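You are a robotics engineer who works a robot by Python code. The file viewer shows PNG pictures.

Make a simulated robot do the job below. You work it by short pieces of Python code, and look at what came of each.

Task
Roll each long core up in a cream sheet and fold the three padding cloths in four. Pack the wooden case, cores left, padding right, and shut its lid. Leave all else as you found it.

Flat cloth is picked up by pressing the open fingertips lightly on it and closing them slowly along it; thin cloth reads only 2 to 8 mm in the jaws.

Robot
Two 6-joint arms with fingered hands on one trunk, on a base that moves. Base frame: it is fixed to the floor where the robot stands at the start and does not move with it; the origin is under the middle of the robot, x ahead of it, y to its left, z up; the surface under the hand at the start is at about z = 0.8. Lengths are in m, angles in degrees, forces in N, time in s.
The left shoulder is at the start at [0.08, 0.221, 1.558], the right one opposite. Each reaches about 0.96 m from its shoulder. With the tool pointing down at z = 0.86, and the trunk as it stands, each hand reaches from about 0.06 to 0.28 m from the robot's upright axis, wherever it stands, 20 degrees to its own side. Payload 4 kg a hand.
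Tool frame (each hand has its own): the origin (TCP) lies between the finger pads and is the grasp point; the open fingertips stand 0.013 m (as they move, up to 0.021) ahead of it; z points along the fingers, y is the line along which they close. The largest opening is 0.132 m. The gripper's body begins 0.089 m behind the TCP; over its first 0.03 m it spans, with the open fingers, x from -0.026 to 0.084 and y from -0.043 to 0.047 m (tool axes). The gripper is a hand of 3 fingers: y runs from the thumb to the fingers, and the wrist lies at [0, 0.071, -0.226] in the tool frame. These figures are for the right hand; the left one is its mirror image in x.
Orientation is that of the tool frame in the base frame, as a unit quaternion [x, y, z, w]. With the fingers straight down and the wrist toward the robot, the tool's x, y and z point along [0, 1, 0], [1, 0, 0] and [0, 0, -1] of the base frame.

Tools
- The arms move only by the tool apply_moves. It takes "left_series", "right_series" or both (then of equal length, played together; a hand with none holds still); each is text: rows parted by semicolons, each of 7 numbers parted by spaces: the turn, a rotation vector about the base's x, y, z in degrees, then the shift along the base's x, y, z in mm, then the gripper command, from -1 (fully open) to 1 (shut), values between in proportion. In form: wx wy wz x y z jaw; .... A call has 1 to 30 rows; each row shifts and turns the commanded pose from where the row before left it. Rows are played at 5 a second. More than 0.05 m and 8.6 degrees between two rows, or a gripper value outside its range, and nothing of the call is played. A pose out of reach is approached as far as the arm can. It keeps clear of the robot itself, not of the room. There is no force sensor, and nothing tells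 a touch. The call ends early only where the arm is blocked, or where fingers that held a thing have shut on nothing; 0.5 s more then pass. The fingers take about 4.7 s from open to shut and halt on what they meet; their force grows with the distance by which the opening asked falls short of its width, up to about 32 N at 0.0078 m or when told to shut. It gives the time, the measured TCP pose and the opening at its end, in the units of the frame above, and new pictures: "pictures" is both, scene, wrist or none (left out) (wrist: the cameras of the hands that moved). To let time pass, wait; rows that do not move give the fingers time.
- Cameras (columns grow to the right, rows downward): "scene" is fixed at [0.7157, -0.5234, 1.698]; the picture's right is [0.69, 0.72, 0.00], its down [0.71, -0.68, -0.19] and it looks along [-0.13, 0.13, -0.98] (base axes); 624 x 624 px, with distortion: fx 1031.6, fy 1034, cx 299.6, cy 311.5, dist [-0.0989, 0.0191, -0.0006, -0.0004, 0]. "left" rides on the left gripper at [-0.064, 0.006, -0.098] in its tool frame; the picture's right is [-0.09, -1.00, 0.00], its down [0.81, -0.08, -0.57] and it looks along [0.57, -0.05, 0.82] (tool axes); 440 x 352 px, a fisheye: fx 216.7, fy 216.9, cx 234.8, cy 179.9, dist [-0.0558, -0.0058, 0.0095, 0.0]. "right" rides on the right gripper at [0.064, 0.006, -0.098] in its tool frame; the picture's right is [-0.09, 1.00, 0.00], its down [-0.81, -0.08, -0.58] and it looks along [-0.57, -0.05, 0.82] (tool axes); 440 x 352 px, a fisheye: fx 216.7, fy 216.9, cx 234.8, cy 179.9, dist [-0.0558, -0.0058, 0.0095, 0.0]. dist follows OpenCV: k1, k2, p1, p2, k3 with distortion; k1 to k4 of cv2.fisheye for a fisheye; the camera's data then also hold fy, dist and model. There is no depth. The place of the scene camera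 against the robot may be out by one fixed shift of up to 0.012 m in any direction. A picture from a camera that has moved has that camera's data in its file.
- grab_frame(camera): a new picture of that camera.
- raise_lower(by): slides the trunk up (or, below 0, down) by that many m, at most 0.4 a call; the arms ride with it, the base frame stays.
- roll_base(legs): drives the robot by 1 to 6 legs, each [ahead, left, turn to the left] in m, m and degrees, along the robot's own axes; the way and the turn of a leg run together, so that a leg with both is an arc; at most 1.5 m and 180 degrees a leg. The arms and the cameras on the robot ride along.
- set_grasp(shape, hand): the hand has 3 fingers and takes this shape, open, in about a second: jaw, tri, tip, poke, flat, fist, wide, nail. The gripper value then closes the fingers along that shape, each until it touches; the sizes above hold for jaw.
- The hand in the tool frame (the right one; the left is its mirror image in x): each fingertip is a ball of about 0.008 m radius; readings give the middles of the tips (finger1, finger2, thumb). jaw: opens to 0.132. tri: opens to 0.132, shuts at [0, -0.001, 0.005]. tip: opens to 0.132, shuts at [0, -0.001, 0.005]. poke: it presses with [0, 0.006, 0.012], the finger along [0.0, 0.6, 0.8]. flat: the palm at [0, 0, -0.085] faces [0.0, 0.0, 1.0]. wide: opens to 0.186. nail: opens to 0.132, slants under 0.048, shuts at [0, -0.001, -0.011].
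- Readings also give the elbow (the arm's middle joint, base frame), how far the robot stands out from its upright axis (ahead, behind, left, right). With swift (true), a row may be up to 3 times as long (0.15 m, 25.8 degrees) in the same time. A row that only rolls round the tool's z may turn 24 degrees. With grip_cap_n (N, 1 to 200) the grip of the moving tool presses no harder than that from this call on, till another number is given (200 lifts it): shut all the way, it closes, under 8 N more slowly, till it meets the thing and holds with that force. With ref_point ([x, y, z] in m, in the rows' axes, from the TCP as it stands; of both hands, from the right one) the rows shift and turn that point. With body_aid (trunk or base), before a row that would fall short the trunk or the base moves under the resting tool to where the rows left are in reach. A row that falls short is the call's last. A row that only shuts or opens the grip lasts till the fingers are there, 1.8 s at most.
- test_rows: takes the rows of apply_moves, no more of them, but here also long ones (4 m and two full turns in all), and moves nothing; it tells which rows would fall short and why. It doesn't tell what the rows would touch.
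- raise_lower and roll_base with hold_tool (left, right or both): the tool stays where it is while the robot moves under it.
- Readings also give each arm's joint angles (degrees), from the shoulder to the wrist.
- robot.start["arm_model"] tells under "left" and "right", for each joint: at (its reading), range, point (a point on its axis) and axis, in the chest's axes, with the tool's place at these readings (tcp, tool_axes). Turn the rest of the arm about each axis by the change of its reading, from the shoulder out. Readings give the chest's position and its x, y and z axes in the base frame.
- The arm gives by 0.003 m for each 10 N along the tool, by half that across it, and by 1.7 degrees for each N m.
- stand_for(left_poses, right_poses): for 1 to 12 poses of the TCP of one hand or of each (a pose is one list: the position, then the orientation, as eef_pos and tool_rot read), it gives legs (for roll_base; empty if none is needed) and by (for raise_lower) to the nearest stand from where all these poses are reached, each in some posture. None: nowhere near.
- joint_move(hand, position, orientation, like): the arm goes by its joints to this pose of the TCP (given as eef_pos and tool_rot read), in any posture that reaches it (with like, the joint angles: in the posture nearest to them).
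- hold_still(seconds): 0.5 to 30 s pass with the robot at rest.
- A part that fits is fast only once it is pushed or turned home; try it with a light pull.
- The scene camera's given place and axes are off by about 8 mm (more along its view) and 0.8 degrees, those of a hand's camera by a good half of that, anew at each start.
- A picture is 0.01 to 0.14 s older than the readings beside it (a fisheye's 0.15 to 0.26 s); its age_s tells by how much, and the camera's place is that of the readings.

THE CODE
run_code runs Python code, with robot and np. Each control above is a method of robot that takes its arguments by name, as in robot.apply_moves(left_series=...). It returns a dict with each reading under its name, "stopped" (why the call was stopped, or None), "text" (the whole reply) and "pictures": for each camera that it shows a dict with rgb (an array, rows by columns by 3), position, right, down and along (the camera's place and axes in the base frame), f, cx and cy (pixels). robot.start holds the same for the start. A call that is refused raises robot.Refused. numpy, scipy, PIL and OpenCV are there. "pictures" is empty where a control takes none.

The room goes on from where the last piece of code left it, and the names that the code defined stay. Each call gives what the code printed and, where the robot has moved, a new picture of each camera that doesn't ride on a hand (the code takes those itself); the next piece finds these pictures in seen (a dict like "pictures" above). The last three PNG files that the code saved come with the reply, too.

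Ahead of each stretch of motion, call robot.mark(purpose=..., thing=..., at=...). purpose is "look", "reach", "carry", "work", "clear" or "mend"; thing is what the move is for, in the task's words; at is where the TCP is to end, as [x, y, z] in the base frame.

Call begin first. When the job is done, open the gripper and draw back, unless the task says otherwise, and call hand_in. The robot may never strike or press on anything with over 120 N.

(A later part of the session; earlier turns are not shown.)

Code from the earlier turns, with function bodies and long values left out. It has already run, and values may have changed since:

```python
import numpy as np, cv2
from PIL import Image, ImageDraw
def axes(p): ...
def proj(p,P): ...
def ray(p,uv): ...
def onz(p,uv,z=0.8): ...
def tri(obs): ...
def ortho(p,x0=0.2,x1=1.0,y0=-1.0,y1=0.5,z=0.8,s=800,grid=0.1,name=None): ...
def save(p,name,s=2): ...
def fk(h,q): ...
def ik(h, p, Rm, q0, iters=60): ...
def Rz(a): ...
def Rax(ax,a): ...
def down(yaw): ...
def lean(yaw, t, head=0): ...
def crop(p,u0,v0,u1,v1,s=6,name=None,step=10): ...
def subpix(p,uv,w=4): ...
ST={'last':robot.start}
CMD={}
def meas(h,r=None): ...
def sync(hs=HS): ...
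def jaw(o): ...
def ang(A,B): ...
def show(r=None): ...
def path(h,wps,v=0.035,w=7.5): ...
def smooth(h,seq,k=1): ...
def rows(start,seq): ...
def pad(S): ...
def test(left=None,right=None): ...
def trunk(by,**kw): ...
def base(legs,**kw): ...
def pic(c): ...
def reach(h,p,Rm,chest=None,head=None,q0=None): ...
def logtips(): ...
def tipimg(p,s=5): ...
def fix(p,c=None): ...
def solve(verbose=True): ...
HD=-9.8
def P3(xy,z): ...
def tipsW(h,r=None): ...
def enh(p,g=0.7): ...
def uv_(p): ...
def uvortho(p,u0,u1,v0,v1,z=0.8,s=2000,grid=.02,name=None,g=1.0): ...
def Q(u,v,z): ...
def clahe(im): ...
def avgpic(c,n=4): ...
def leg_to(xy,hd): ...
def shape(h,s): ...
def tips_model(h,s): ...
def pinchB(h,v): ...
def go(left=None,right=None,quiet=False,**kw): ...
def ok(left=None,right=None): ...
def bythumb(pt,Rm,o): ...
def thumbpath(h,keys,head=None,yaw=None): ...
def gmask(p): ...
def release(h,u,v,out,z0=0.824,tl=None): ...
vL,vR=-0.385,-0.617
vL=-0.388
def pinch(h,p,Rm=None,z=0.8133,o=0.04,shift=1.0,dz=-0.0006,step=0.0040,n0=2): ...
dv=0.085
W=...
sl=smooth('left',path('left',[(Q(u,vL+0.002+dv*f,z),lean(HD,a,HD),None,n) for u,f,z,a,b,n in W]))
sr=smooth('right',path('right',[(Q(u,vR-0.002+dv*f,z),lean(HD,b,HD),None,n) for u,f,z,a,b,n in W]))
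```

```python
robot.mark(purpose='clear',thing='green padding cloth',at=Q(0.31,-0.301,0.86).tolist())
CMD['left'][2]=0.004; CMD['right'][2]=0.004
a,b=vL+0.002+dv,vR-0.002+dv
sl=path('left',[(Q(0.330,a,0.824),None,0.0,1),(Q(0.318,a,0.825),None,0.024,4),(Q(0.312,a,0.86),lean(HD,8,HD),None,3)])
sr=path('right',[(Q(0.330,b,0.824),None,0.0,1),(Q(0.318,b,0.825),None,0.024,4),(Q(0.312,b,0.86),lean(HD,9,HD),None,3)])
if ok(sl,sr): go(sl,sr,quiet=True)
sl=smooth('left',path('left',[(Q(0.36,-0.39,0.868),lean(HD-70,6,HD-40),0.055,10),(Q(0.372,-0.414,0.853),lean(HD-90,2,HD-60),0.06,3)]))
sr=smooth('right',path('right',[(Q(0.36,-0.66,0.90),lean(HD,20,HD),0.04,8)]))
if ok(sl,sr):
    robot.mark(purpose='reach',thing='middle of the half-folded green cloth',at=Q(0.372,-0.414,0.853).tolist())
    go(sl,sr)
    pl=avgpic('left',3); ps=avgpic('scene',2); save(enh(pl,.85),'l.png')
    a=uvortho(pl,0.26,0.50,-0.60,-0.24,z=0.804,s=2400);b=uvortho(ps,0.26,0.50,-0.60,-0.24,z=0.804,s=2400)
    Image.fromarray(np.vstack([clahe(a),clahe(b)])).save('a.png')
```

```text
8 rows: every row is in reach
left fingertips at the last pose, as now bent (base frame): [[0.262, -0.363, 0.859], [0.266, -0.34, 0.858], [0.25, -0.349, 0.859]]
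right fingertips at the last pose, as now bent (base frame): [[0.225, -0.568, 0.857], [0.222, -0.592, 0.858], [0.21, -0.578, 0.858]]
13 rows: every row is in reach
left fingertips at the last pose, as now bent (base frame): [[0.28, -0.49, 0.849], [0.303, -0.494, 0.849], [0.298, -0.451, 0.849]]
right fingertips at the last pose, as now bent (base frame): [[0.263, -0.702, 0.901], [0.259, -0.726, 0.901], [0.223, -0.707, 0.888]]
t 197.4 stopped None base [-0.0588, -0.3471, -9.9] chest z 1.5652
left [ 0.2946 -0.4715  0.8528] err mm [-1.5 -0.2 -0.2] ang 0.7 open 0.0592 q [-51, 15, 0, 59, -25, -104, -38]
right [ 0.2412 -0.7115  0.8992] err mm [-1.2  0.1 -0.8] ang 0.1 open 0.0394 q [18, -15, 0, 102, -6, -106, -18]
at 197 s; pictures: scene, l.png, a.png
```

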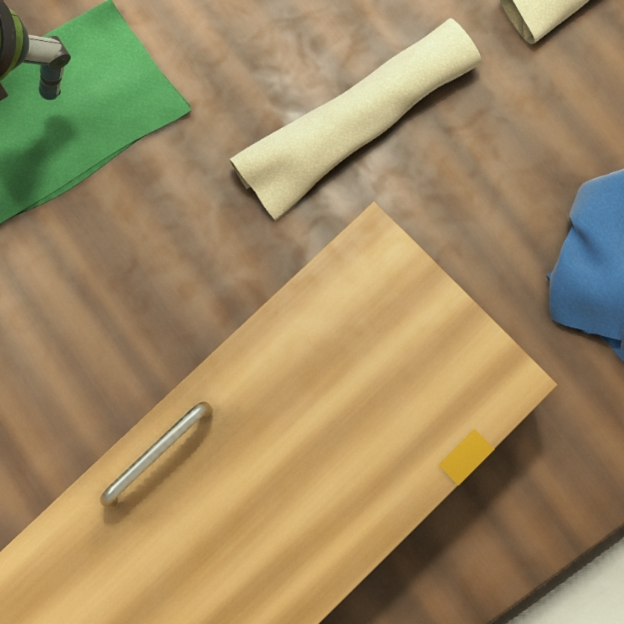

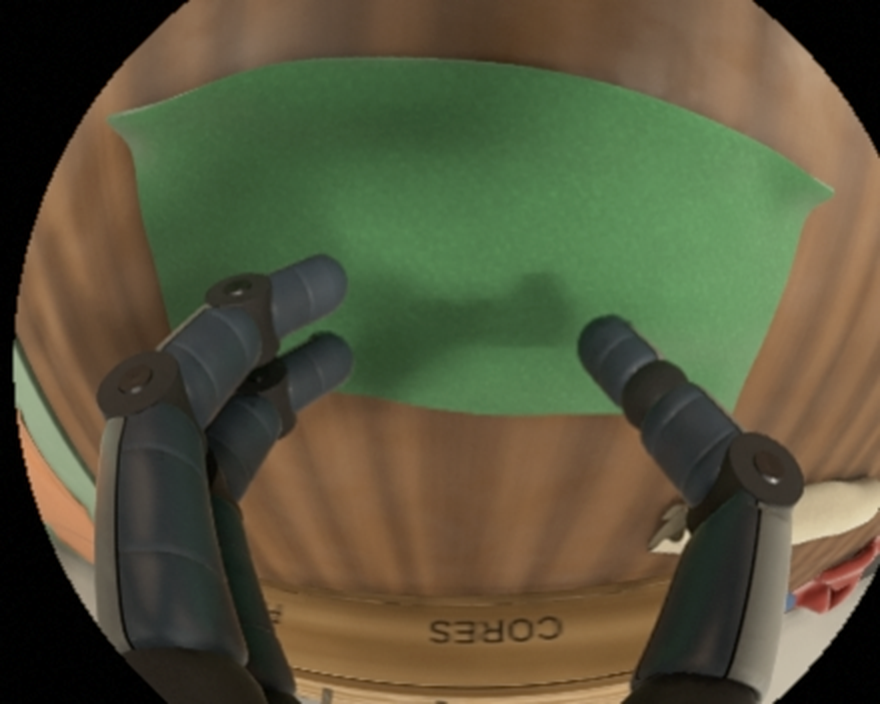

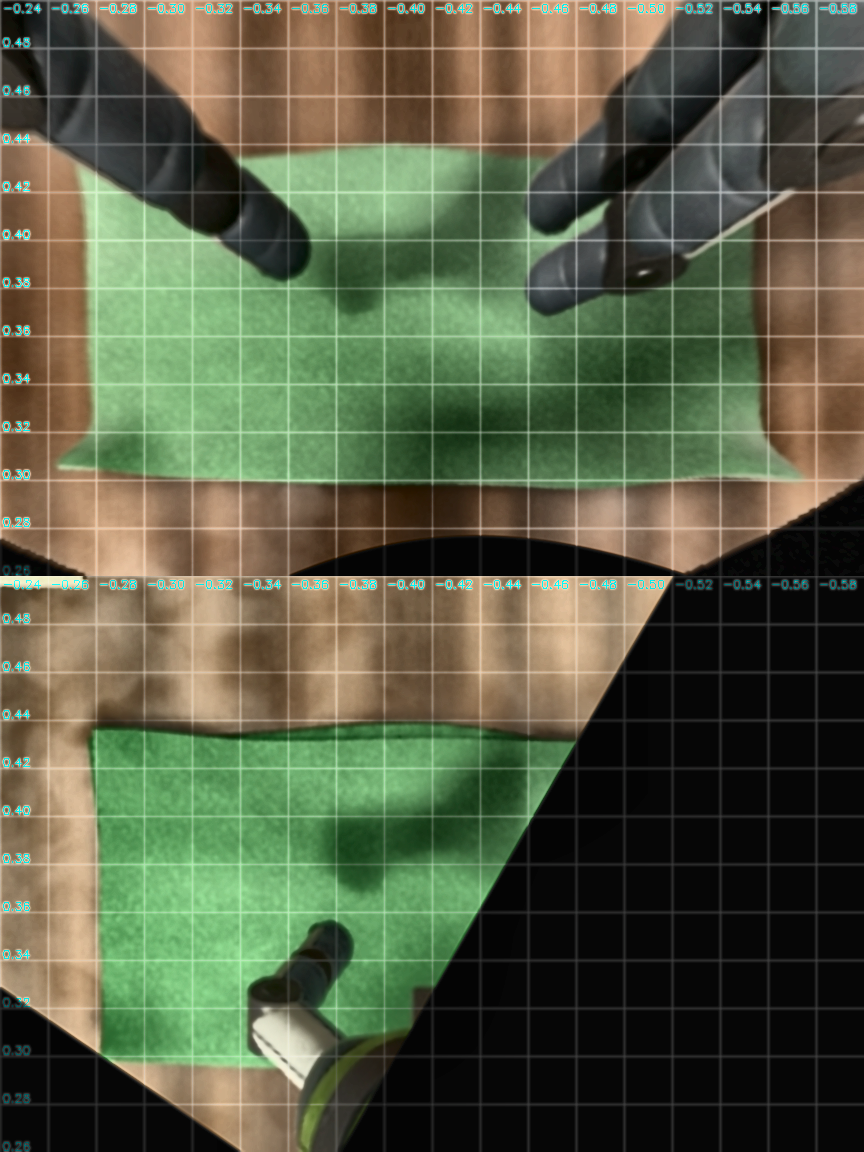

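```python
Y2=HD-90
Rq=lean(Y2,1.2,Y2)
robot.mark(purpose='work',thing='fold the green padding cloth in four',at=Q(0.366,-0.416,0.814).tolist())
c=Q(0.367,-0.416,0)
s=path('left',[(P3(c,0.82),Rq,0.06,3),(P3(c,0.8138),None,None,2),(None,None,None,1),(P3(c,0.8138),None,0.036,6)])
if ok(s):
    go(s); print(uv_(tipsW('left')),tipsW('left')[:,2].round(4))
    pl=avgpic('left',2); save(enh(pl,.85),'l.png')
```

```text
12 rows: every row is in reach
left fingertips at the last pose, as now bent (base frame): [[0.271, -0.508, 0.81], [0.295, -0.512, 0.81], [0.296, -0.435, 0.81]]
t 202.0 stopped None base [-0.0588, -0.3471, -9.9] chest z 1.5652
left [ 0.2899 -0.4737  0.8161] err mm [-0.9 -1.3  2.3] ang 0.4 open 0.0362 q [-51, 19, 0, 46, -24, -96, -35]
right [ 0.2412 -0.7116  0.8991] err mm [-1.2  0.  -0.9] ang 0.2 open 0.0394 q [18, -15, 0, 102, -6, -106, -18]
[[ 0.3542 -0.4447]
 [ 0.379  -0.4436]
 [ 0.3663 -0.3901]] [0.8103 0.8105 0.8118]
at 202 s; pictures: scene, l.png
```

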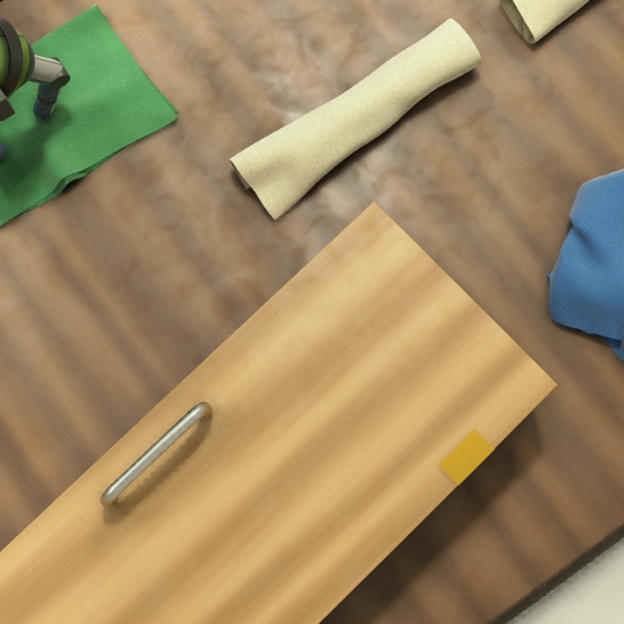

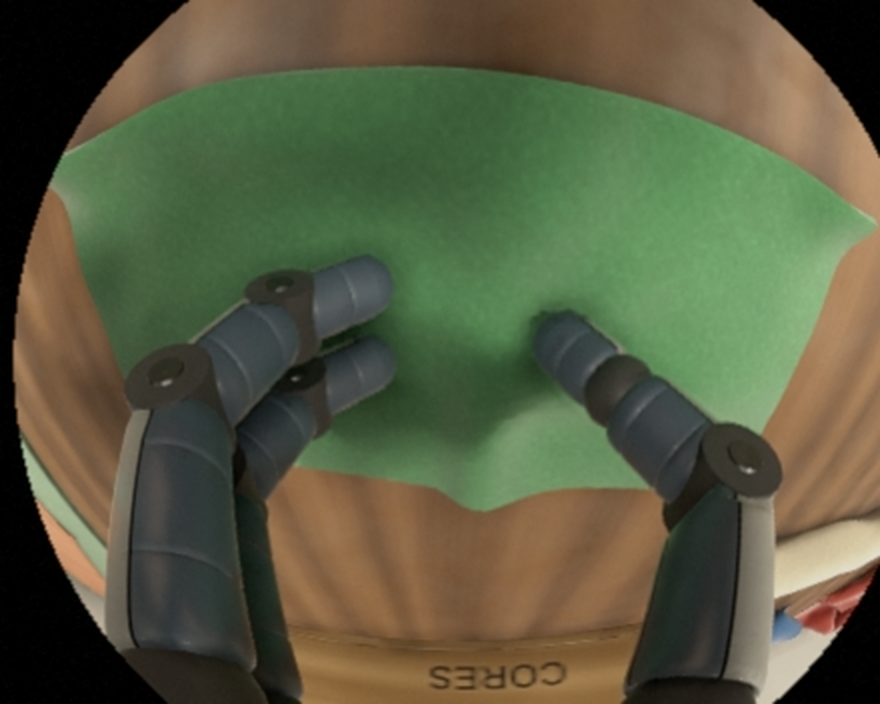

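```python
ps=avgpic('scene',2)
a=uvortho(pl,0.26,0.50,-0.60,-0.24,z=0.804,s=2400);b=uvortho(ps,0.26,0.50,-0.60,-0.24,z=0.804,s=2400)
Image.fromarray(np.vstack([clahe(a),clahe(b)])).save('a.png')
```

```text
at 202 s; pictures: a.png
```

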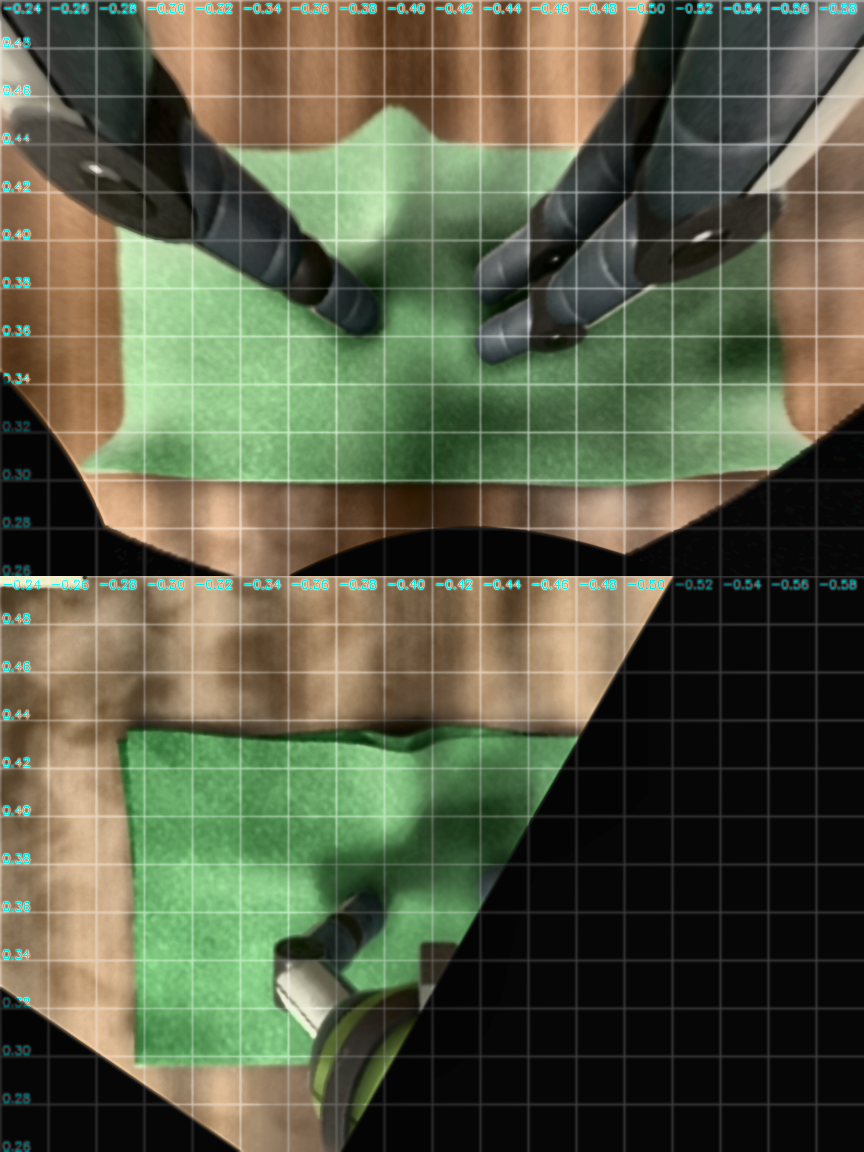

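```python
robot.mark(purpose='mend',thing='pinch at the middle of the green cloth',at=Q(0.348,-0.427,0.813).tolist())
Rq=lean(Y2,-0.3,Y2)
c=Q(0.348,-0.427,0)
s=path('left',[(P3(CMD['left'][0],0.832),None,0.04,2),(P3(c,0.832),Rq,0.07,5),(P3(c,0.818),None,None,2),(P3(c,0.8132),None,None,2),(None,None,None,1),(P3(c,0.8132),None,0.046,6)])
if ok(s):
    go(s); print(uv_(tipsW('left')),tipsW('left')[:,2].round(4))
    pl=avgpic('left',2); save(enh(pl,.85),'l.png')
    a=uvortho(pl,0.26,0.50,-0.60,-0.24,z=0.804,s=2400); Image.fromarray(clahe(a)).save('a.png')
```

```text
18 rows: every row is in reach
left fingertips at the last pose, as now bent (base frame): [[0.252, -0.505, 0.807], [0.276, -0.508, 0.808], [0.274, -0.453, 0.81]]
t 208.8 stopped None base [-0.0588, -0.3471, -9.9] chest z 1.5652
left [ 0.2687 -0.4806  0.8142] err mm [-1.5 -0.6  1. ] ang 0.3 open 0.0275 q [-54, 20, 0, 44, -22, -98, -32]
right [ 0.241  -0.7114  0.8995] err mm [-1.4  0.2 -0.5] ang 0.1 open 0.0394 q [18, -15, 0, 102, -6, -106, -18]
[[ 0.3349 -0.446 ]
 [ 0.3586 -0.4458]
 [ 0.3467 -0.4091]] [0.8097 0.8105 0.8124]
at 209 s; pictures: scene, l.png, a.png
```

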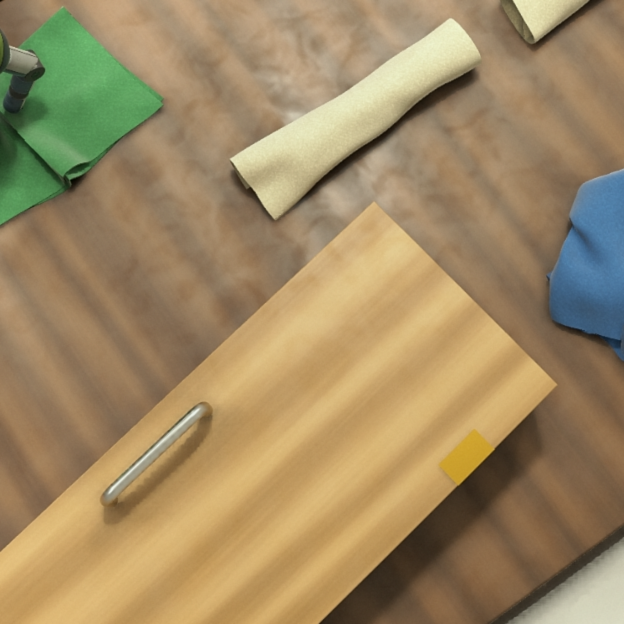

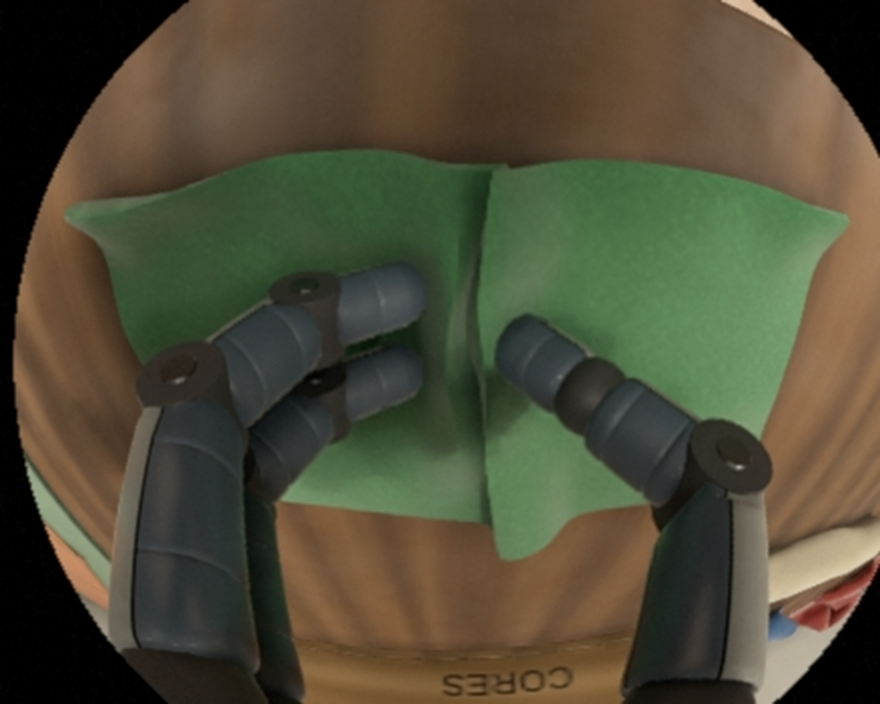

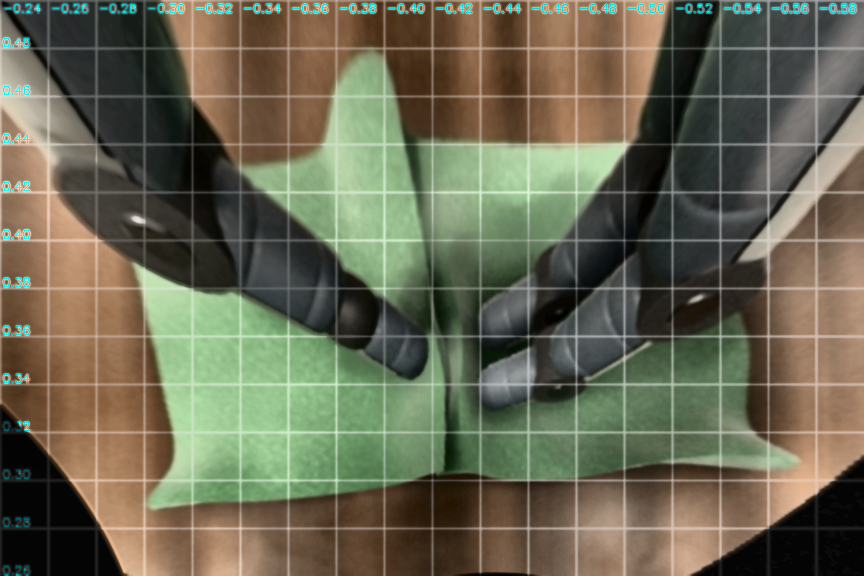

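```python
robot.mark(purpose='work',thing='fold the green padding cloth in four',at=Q(0.36,-0.42,0.955).tolist())
s=path('left',[(None,None,0.022,1),(P3(c,0.8136),None,0.0,5),(None,None,None,2)])
go(s); logtips()
s=path('left',[(P3(c,0.83),None,None,2),(Q(0.35,-0.425,0.88),lean(Y2,0,Y2),None,3)])
if ok(s):
    go(s); logtips()
    pl=avgpic('left',2); save(enh(pl,.85),'l.png')
for z,yaw in ((0.92,Y2),(0.955,Y2),(0.955,Y2+30)):
    for t in (0,5,10,15): print(z,yaw,t,round(reach('left',Q(0.35,-0.40,z),lean(yaw,t,Y2+30))[1],4),end=' | ')
    print()
```

```text
t 211.1 stopped None base [-0.0588, -0.3471, -9.9] chest z 1.5652
left [ 0.2689 -0.4802  0.8144] err mm [-1.3 -0.2  0.8] ang 0.4 open 0.0097 q [-54, 20, 0, 44, -22, -98, -32]
right [ 0.2411 -0.7114  0.8993] err mm [-1.3  0.2 -0.7] ang 0.1 open 0.0394 q [18, -15, 0, 102, -6, -106, -18]
left 0.0097 [[-0.0124, 0.008, 0.0039], [0.0113, 0.0087, 0.0033], [0.0002, -0.0105, 0.0024]]
right 0.0394 [[0.0119, 0.0284, 0.0048], [-0.0117, 0.0282, 0.0059], [-0.0007, -0.0291, 0.004]]
5 rows: every row is in reach
left fingertips at the last pose, as now bent (base frame): [[0.258, -0.485, 0.876], [0.281, -0.49, 0.876], [0.273, -0.469, 0.879]]
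t 212.8 stopped None base [-0.0588, -0.3471, -9.9] chest z 1.5652
left [ 0.2713 -0.4783  0.8806] err mm [-1.3  0.1  0.6] ang 0.7 open 0.0094 q [-54, 14, 0, 65, -24, -112, -38]
right [ 0.2412 -0.7114  0.8993] err mm [-1.2  0.2 -0.7] ang 0.1 open 0.0394 q [18, -15, 0, 102, -6, -106, -18]
left 0.0094 [[-0.0124, 0.008, 0.0039], [0.0113, 0.0087, 0.0033], [0.0002, -0.0105, 0.0024]]
right 0.0394 [[0.0119, 0.0284, 0.0048], [-0.0117, 0.0282, 0.0059], [-0.0007, -0.0291, 0.004]]
0.92 -99.8 0 0.0166 | 0.92 -99.8 5 0.0002 | 0.92 -99.8 10 0.0 | 0.92 -99.8 15 0.0 | 
0.955 -99.8 0 0.0537 | 0.955 -99.8 5 0.0313 | 0.955 -99.8 10 0.0064 | 0.955 -99.8 15 0.0001 | 
0.955 -69.8 0 0.1192 | 0.955 -69.8 5 0.0939 | 0.955 -69.8 10 0.0663 | 0.955 -69.8 15 0.0366 |
at 213 s; pictures: scene, l.png
```

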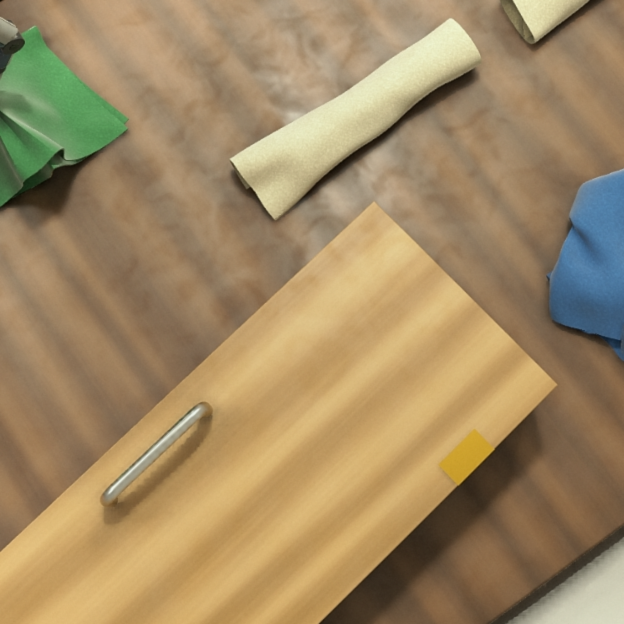

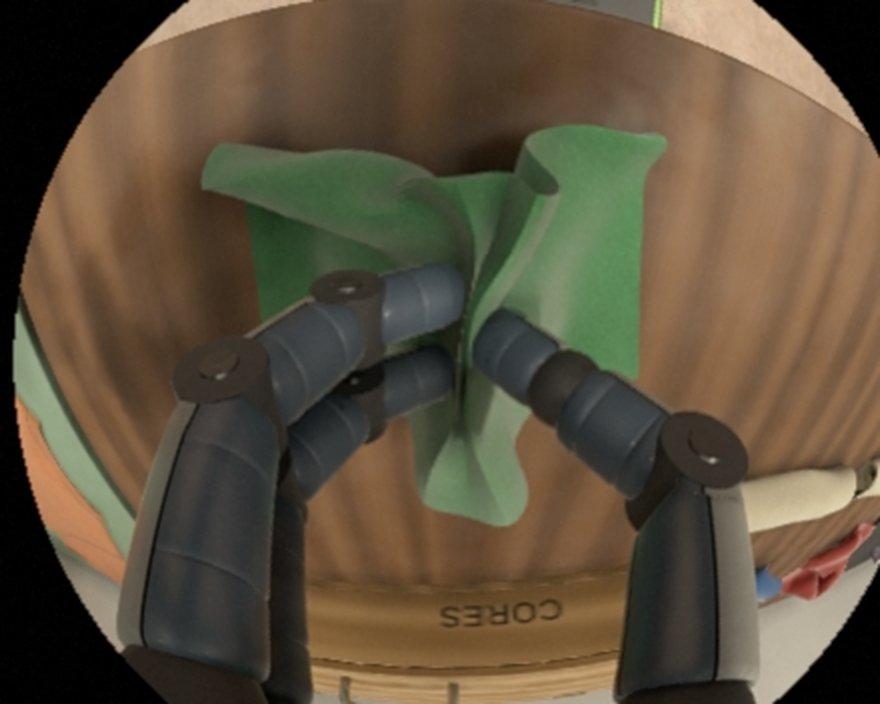

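```python
s=path('left',[(Q(0.36,-0.42,0.92),lean(Y2,12,Y2),None,3),(Q(0.37,-0.415,0.965),lean(Y2,24,Y2),None,3)])
if ok(s):
    go(s); logtips()
    pl=avgpic('left',2); save(enh(pl,.85),'l.png'); ps=pic('scene'); crop(enh(ps,.8),0,0,200,240,4,'a.png',20)
    pr=pic('right'); save(pr,'r.png')
```

```text
6 rows: every row is in reach
left fingertips at the last pose, as now bent (base frame): [[0.279, -0.479, 0.965], [0.303, -0.484, 0.965], [0.294, -0.464, 0.96]]
t 214.5 stopped None base [-0.0588, -0.3471, -9.9] chest z 1.5652
left [ 0.2932 -0.4719  0.9655] err mm [-0.8  0.   0.5] ang 0.4 open 0.0094 q [-42, 1, 0, 98, -13, -109, -51]
right [ 0.2415 -0.7111  0.8993] err mm [-0.9  0.5 -0.7] ang 0.2 open 0.0394 q [18, -15, 0, 102, -6, -106, -18]
left 0.0094 [[-0.0121, 0.0085, 0.0044], [0.0113, 0.0087, 0.0033], [0.0, -0.0094, 0.0021]]
right 0.0394 [[0.0119, 0.0284, 0.0048], [-0.0117, 0.0282, 0.0059], [-0.0007, -0.0291, 0.004]]
at 216 s; pictures: scene, l.png, a.png, r.png
```

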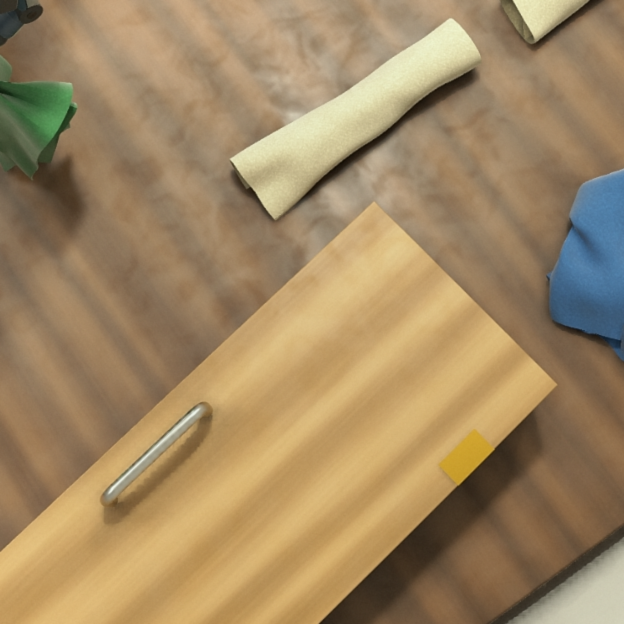

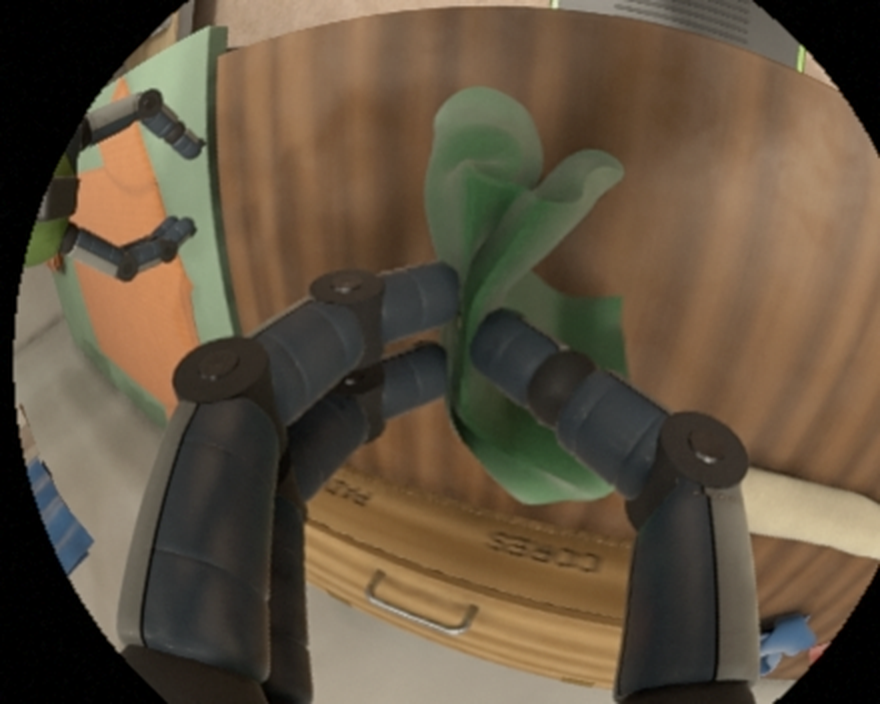

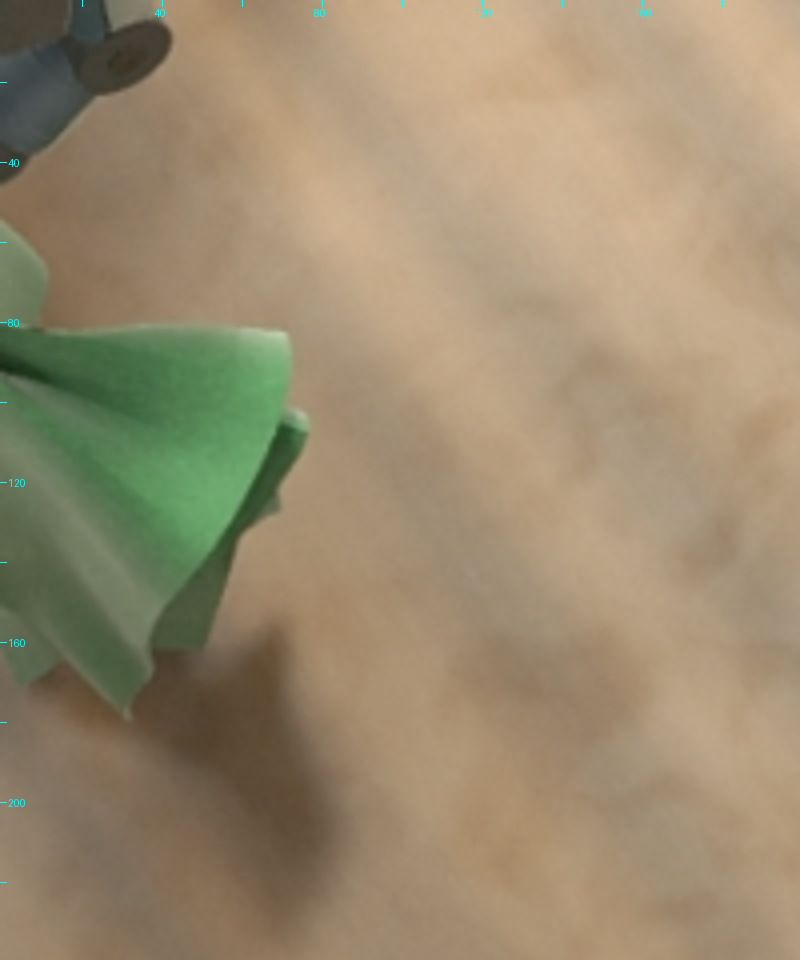

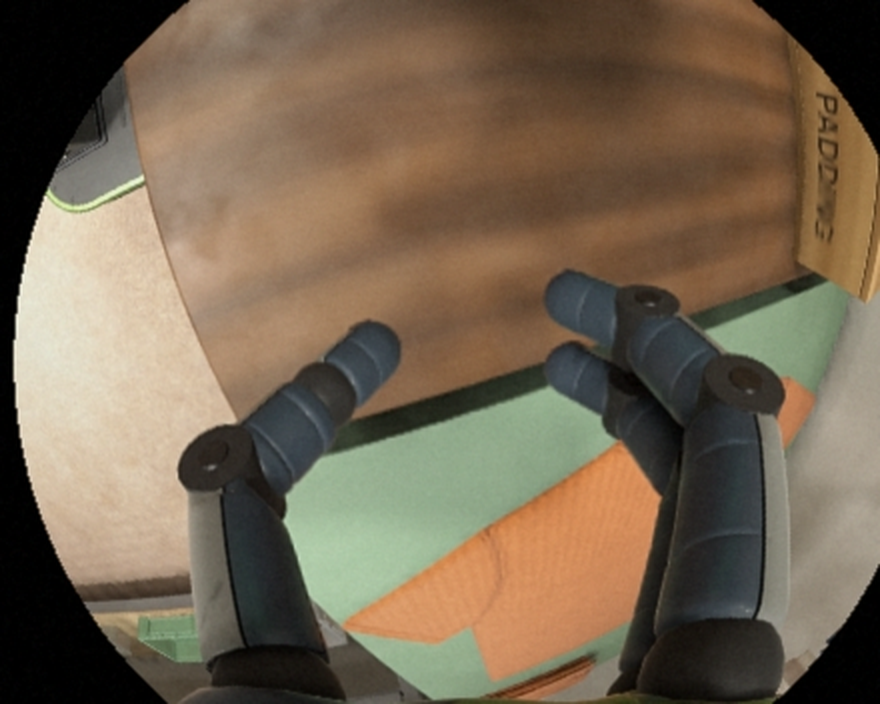

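```python
robot.mark(purpose='work',thing='lay the green cloth down folded in four',at=Q(0.345,-0.50,0.828).tolist())
s=smooth('left',path('left',[(Q(0.365,-0.34,0.975),lean(Y2+8,24,Y2+8),None,4),(Q(0.365,-0.37,0.945),None,None,3),(Q(0.355,-0.45,0.865),lean(Y2,14,Y2),None,5),(Q(0.345,-0.50,0.828),lean(Y2,12,Y2),None,4)]))
if ok(s):
    go(s)
    pl=avgpic('left',2); save(enh(pl,.85),'l.png'); ps=pic('scene'); crop(enh(ps,.8),0,0,200,260,4,'a.png',20)
```

```text
16 rows: every row is in reach
left fingertips at the last pose, as now bent (base frame): [[0.24, -0.559, 0.827], [0.264, -0.563, 0.826], [0.255, -0.543, 0.825]]
t 219.6 stopped None base [-0.0588, -0.3471, -9.9] chest z 1.5652
left [ 0.2534 -0.5514  0.8283] err mm [-1.5  0.   0.3] ang 0.5 open 0.0094 q [-56, 21, 0, 47, -15, -92, -31]
right [ 0.2412 -0.7119  0.8991] err mm [-1.2 -0.3 -0.9] ang 0.2 open 0.0394 q [18, -15, 0, 102, -6, -106, -18]
at 220 s; pictures: scene, l.png, a.png
```

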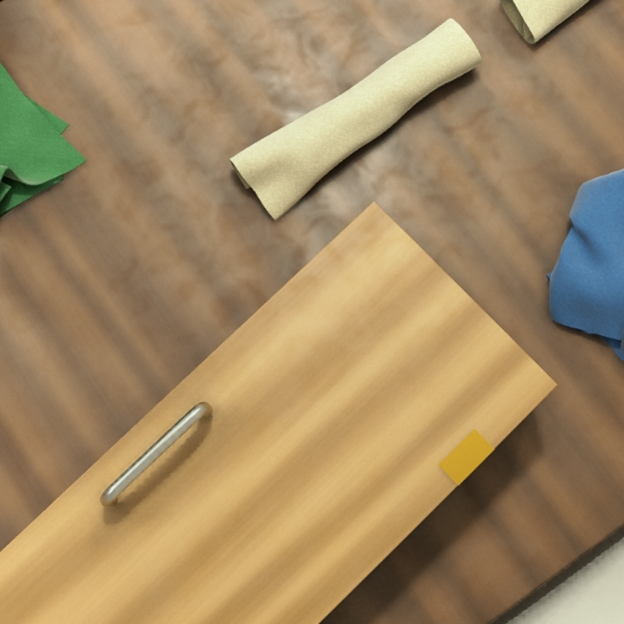

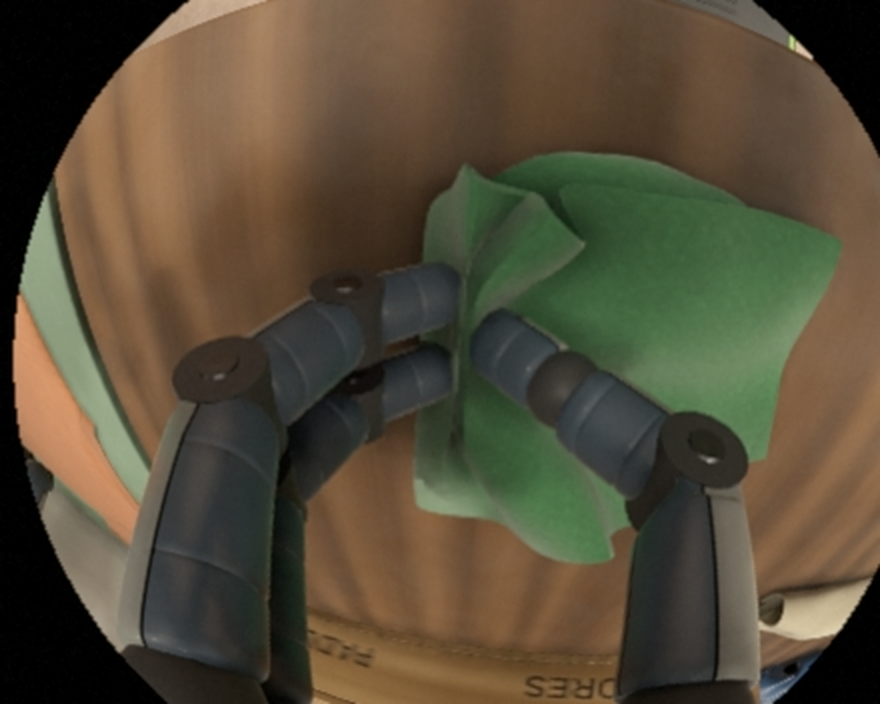

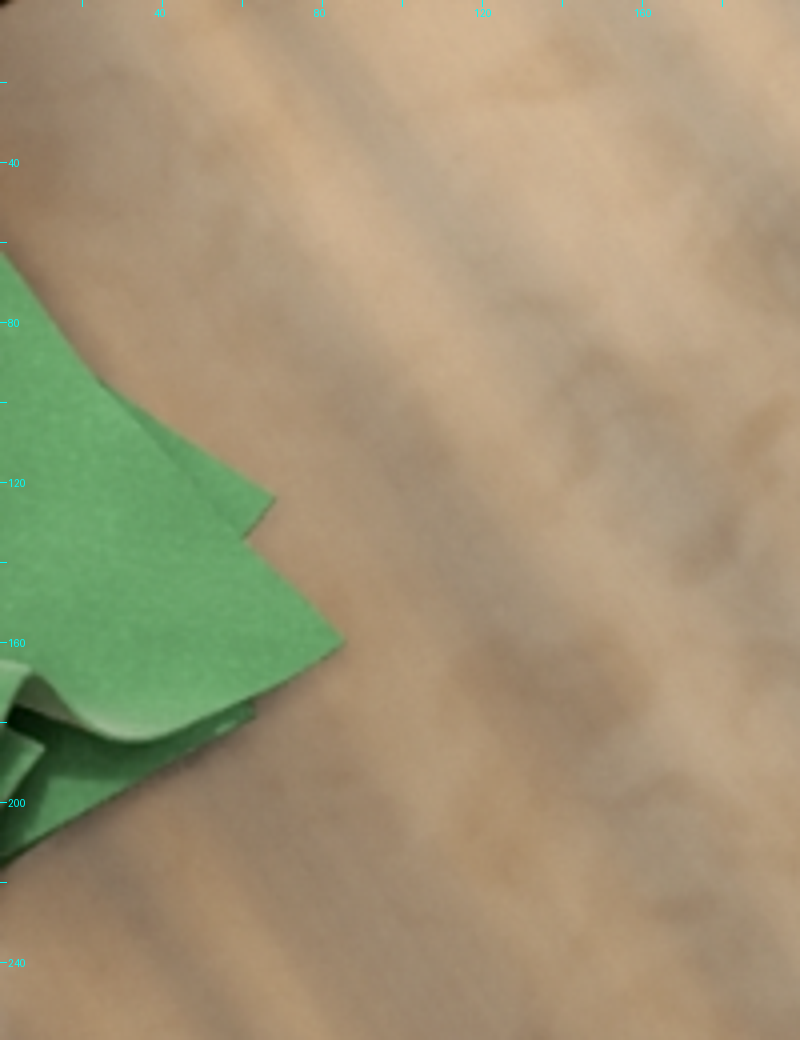

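```python
robot.mark(purpose='clear',thing='green padding cloth',at=Q(0.36,-0.46,0.90).tolist())
CMD['left'][2]=0.006
s=path('left',[(Q(0.345,-0.505,0.826),None,0.004,1),(Q(0.345,-0.518,0.828),None,0.03,5),(Q(0.35,-0.52,0.865),None,0.04,2),(Q(0.385,-0.46,0.905),lean(Y2,10,Y2),0.05,3)])
if ok(s):
    go(s)
    pl=avgpic('left',3); save(enh(pl,.85),'l.png'); ps=pic('scene'); crop(enh(ps,.8),0,0,200,300,3,'b.png',20)
    a=uvortho(pl,0.26,0.50,-0.60,-0.32,z=0.808,s=3000); Image.fromarray(clahe(a)).save('a.png')
```

```text
11 rows: every row is in reach
left fingertips at the last pose, as now bent (base frame): [[0.287, -0.526, 0.903], [0.31, -0.531, 0.903], [0.302, -0.511, 0.902]]
t 222.6 stopped None base [-0.0588, -0.3471, -9.9] chest z 1.5652
left [ 0.3001 -0.5189  0.9057] err mm [-1.  -0.1  0.7] ang 0.2 open 0.0488 q [-50, 15, 0, 70, -20, -107, -42]
right [ 0.2412 -0.7112  0.8994] err mm [-1.2  0.4 -0.6] ang 0.1 open 0.0394 q [18, -15, 0, 102, -6, -106, -18]
at 223 s; pictures: scene, l.png, b.png, a.png
```

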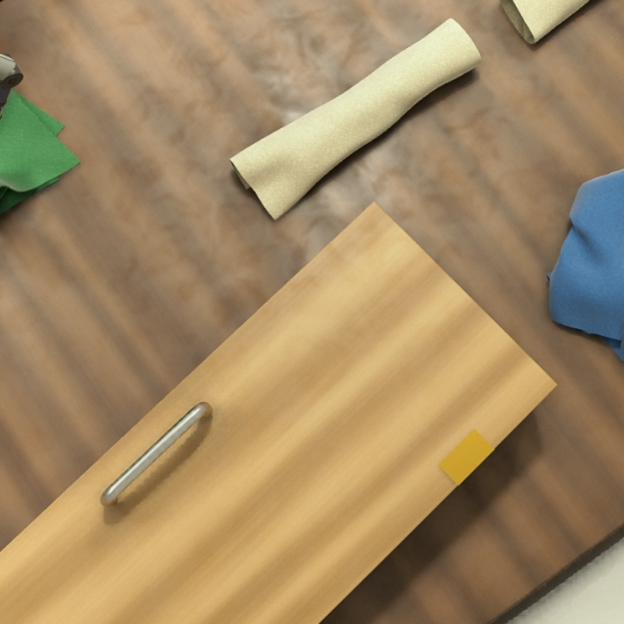

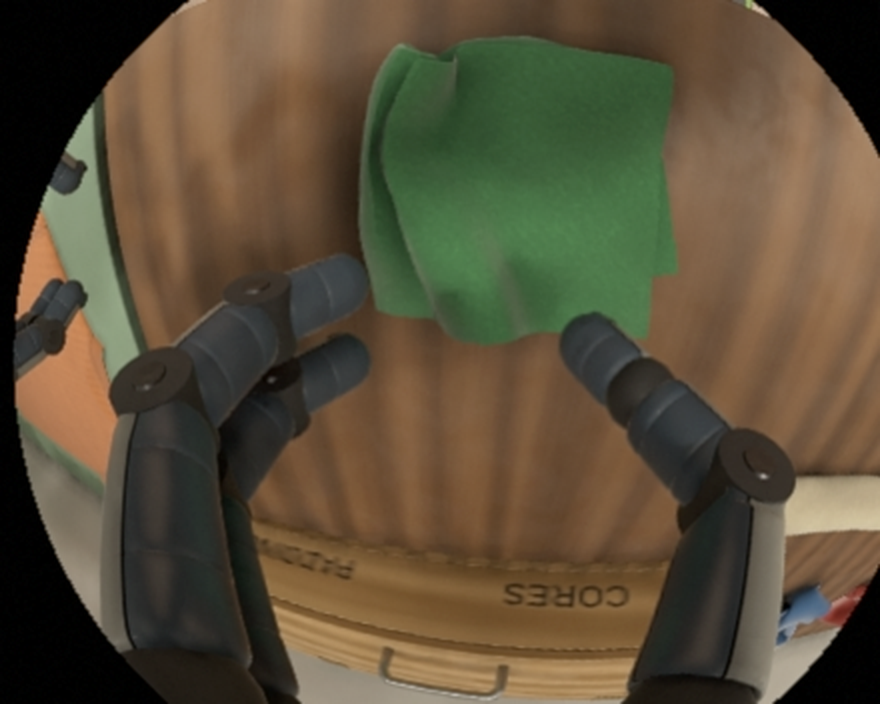

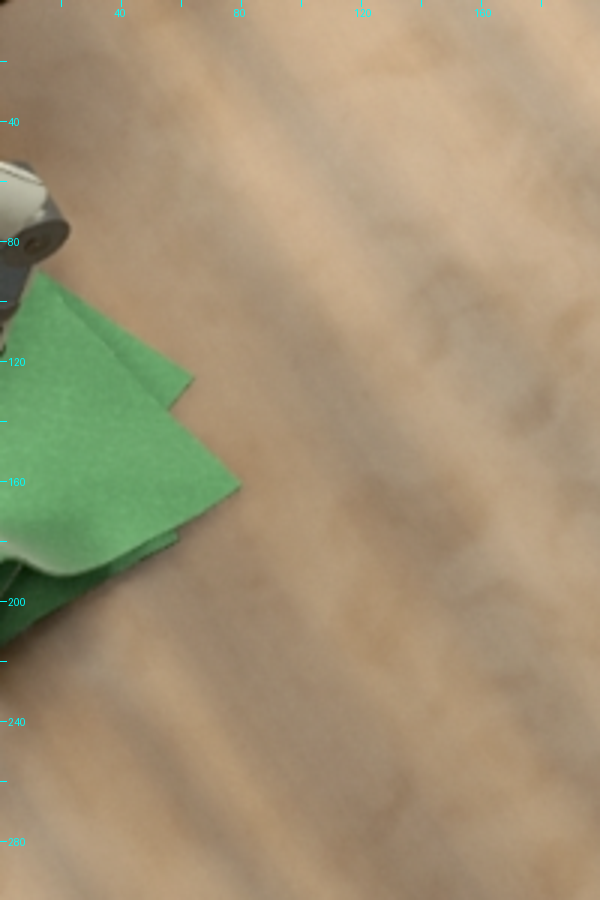

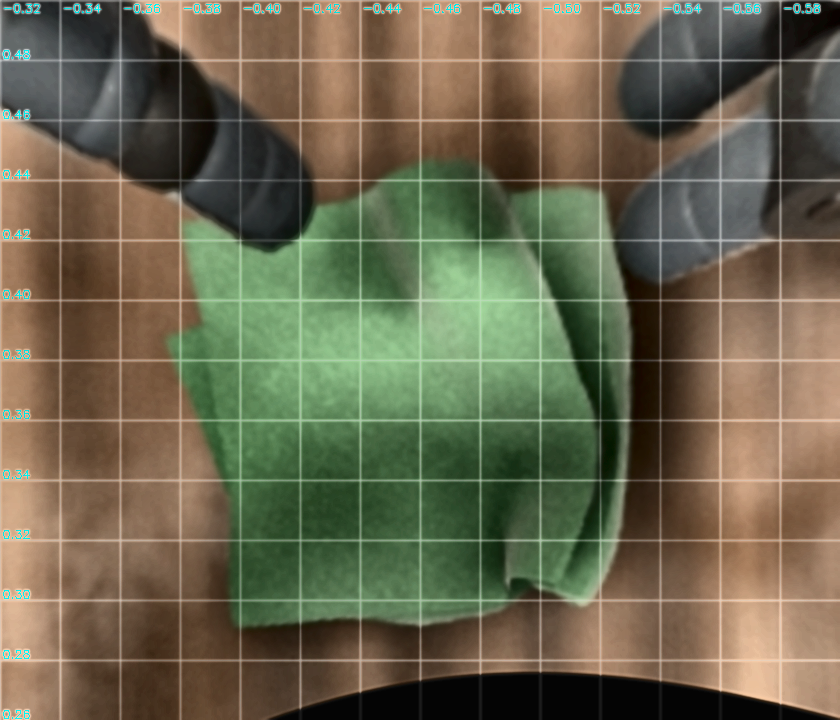

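```python
p=avgpic('scene',4)
save(p['rgb'],'s.png') if False else None
```

```text
at 223 s; pictures: none, as the robot has not moved
```

```python
p=avgpic('scene',4); PS=p
save(p,'s.png',2)
uvortho(p,0.2,1.0,-0.8,0.35,z=0.805,s=900,grid=.05,name='o.png')
show()
print(ST['last']['text'])
```

```text
t 222.6 stopped None base [-0.0588, -0.3471, -9.9] chest z 1.5652
left [ 0.3001 -0.5189  0.9057] err mm [-1.  -0.1  0.7] ang 0.2 open 0.0488 q [-50, 15, 0, 70, -20, -107, -42]
right [ 0.2412 -0.7112  0.8994] err mm [-1.2  0.4 -0.6] ang 0.1 open 0.0394 q [18, -15, 0, 102, -6, -106, -18]
time_s: 222.6
left_eef_pos: [0.3001, -0.5189, 0.9057]
left_tool_rot: [0.993, -0.085, -0.009, 0.086]
left_opening: 0.0488
left_shape: jaw
left_fingertips: [[-0.0119, 0.0323, 0.0046], [0.0126, 0.0329, 0.0052], [0.0009, -0.0336, 0.0042]]
left_joint angles: [-49.8, 14.8, 0.0, 69.5, -19.7, -107.3, -42.2]
left_elbow: [0.125, -0.258, 1.212]
right_eef_pos: [0.2412, -0.7112, 0.8994]
right_tool_rot: [0.754, 0.634, 0.112, 0.132]
right_opening: 0.0394
right_shape: jaw
right_fingertips: [[0.0119, 0.0284, 0.0048], [-0.0117, 0.0282, 0.0059], [-0.0007, -0.0291, 0.004]]
right_joint angles: [17.8, -14.9, 0.0, 101.7, -6.2, -105.9, -18.5]
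right_elbow: [-0.071, -0.551, 1.193]
left joints allow a turn about the tool's z of: [120.0, -220.0]
trunk travel left (down, up): [-0.818, 0.022]
robot x, y, heading: [-0.0588, -0.3471, -9.9]
stands out: [0.44, 0.29, 0.32, 0.36]
chest position: [-0.0571, -0.3484, 1.5652]
chest axes: [[0.9851, -0.172, -0.0014], [0.172, 0.9851, 0.0006], [0.0012, -0.0008, 1.0]]
at 223 s; pictures: s.png, o.png
```

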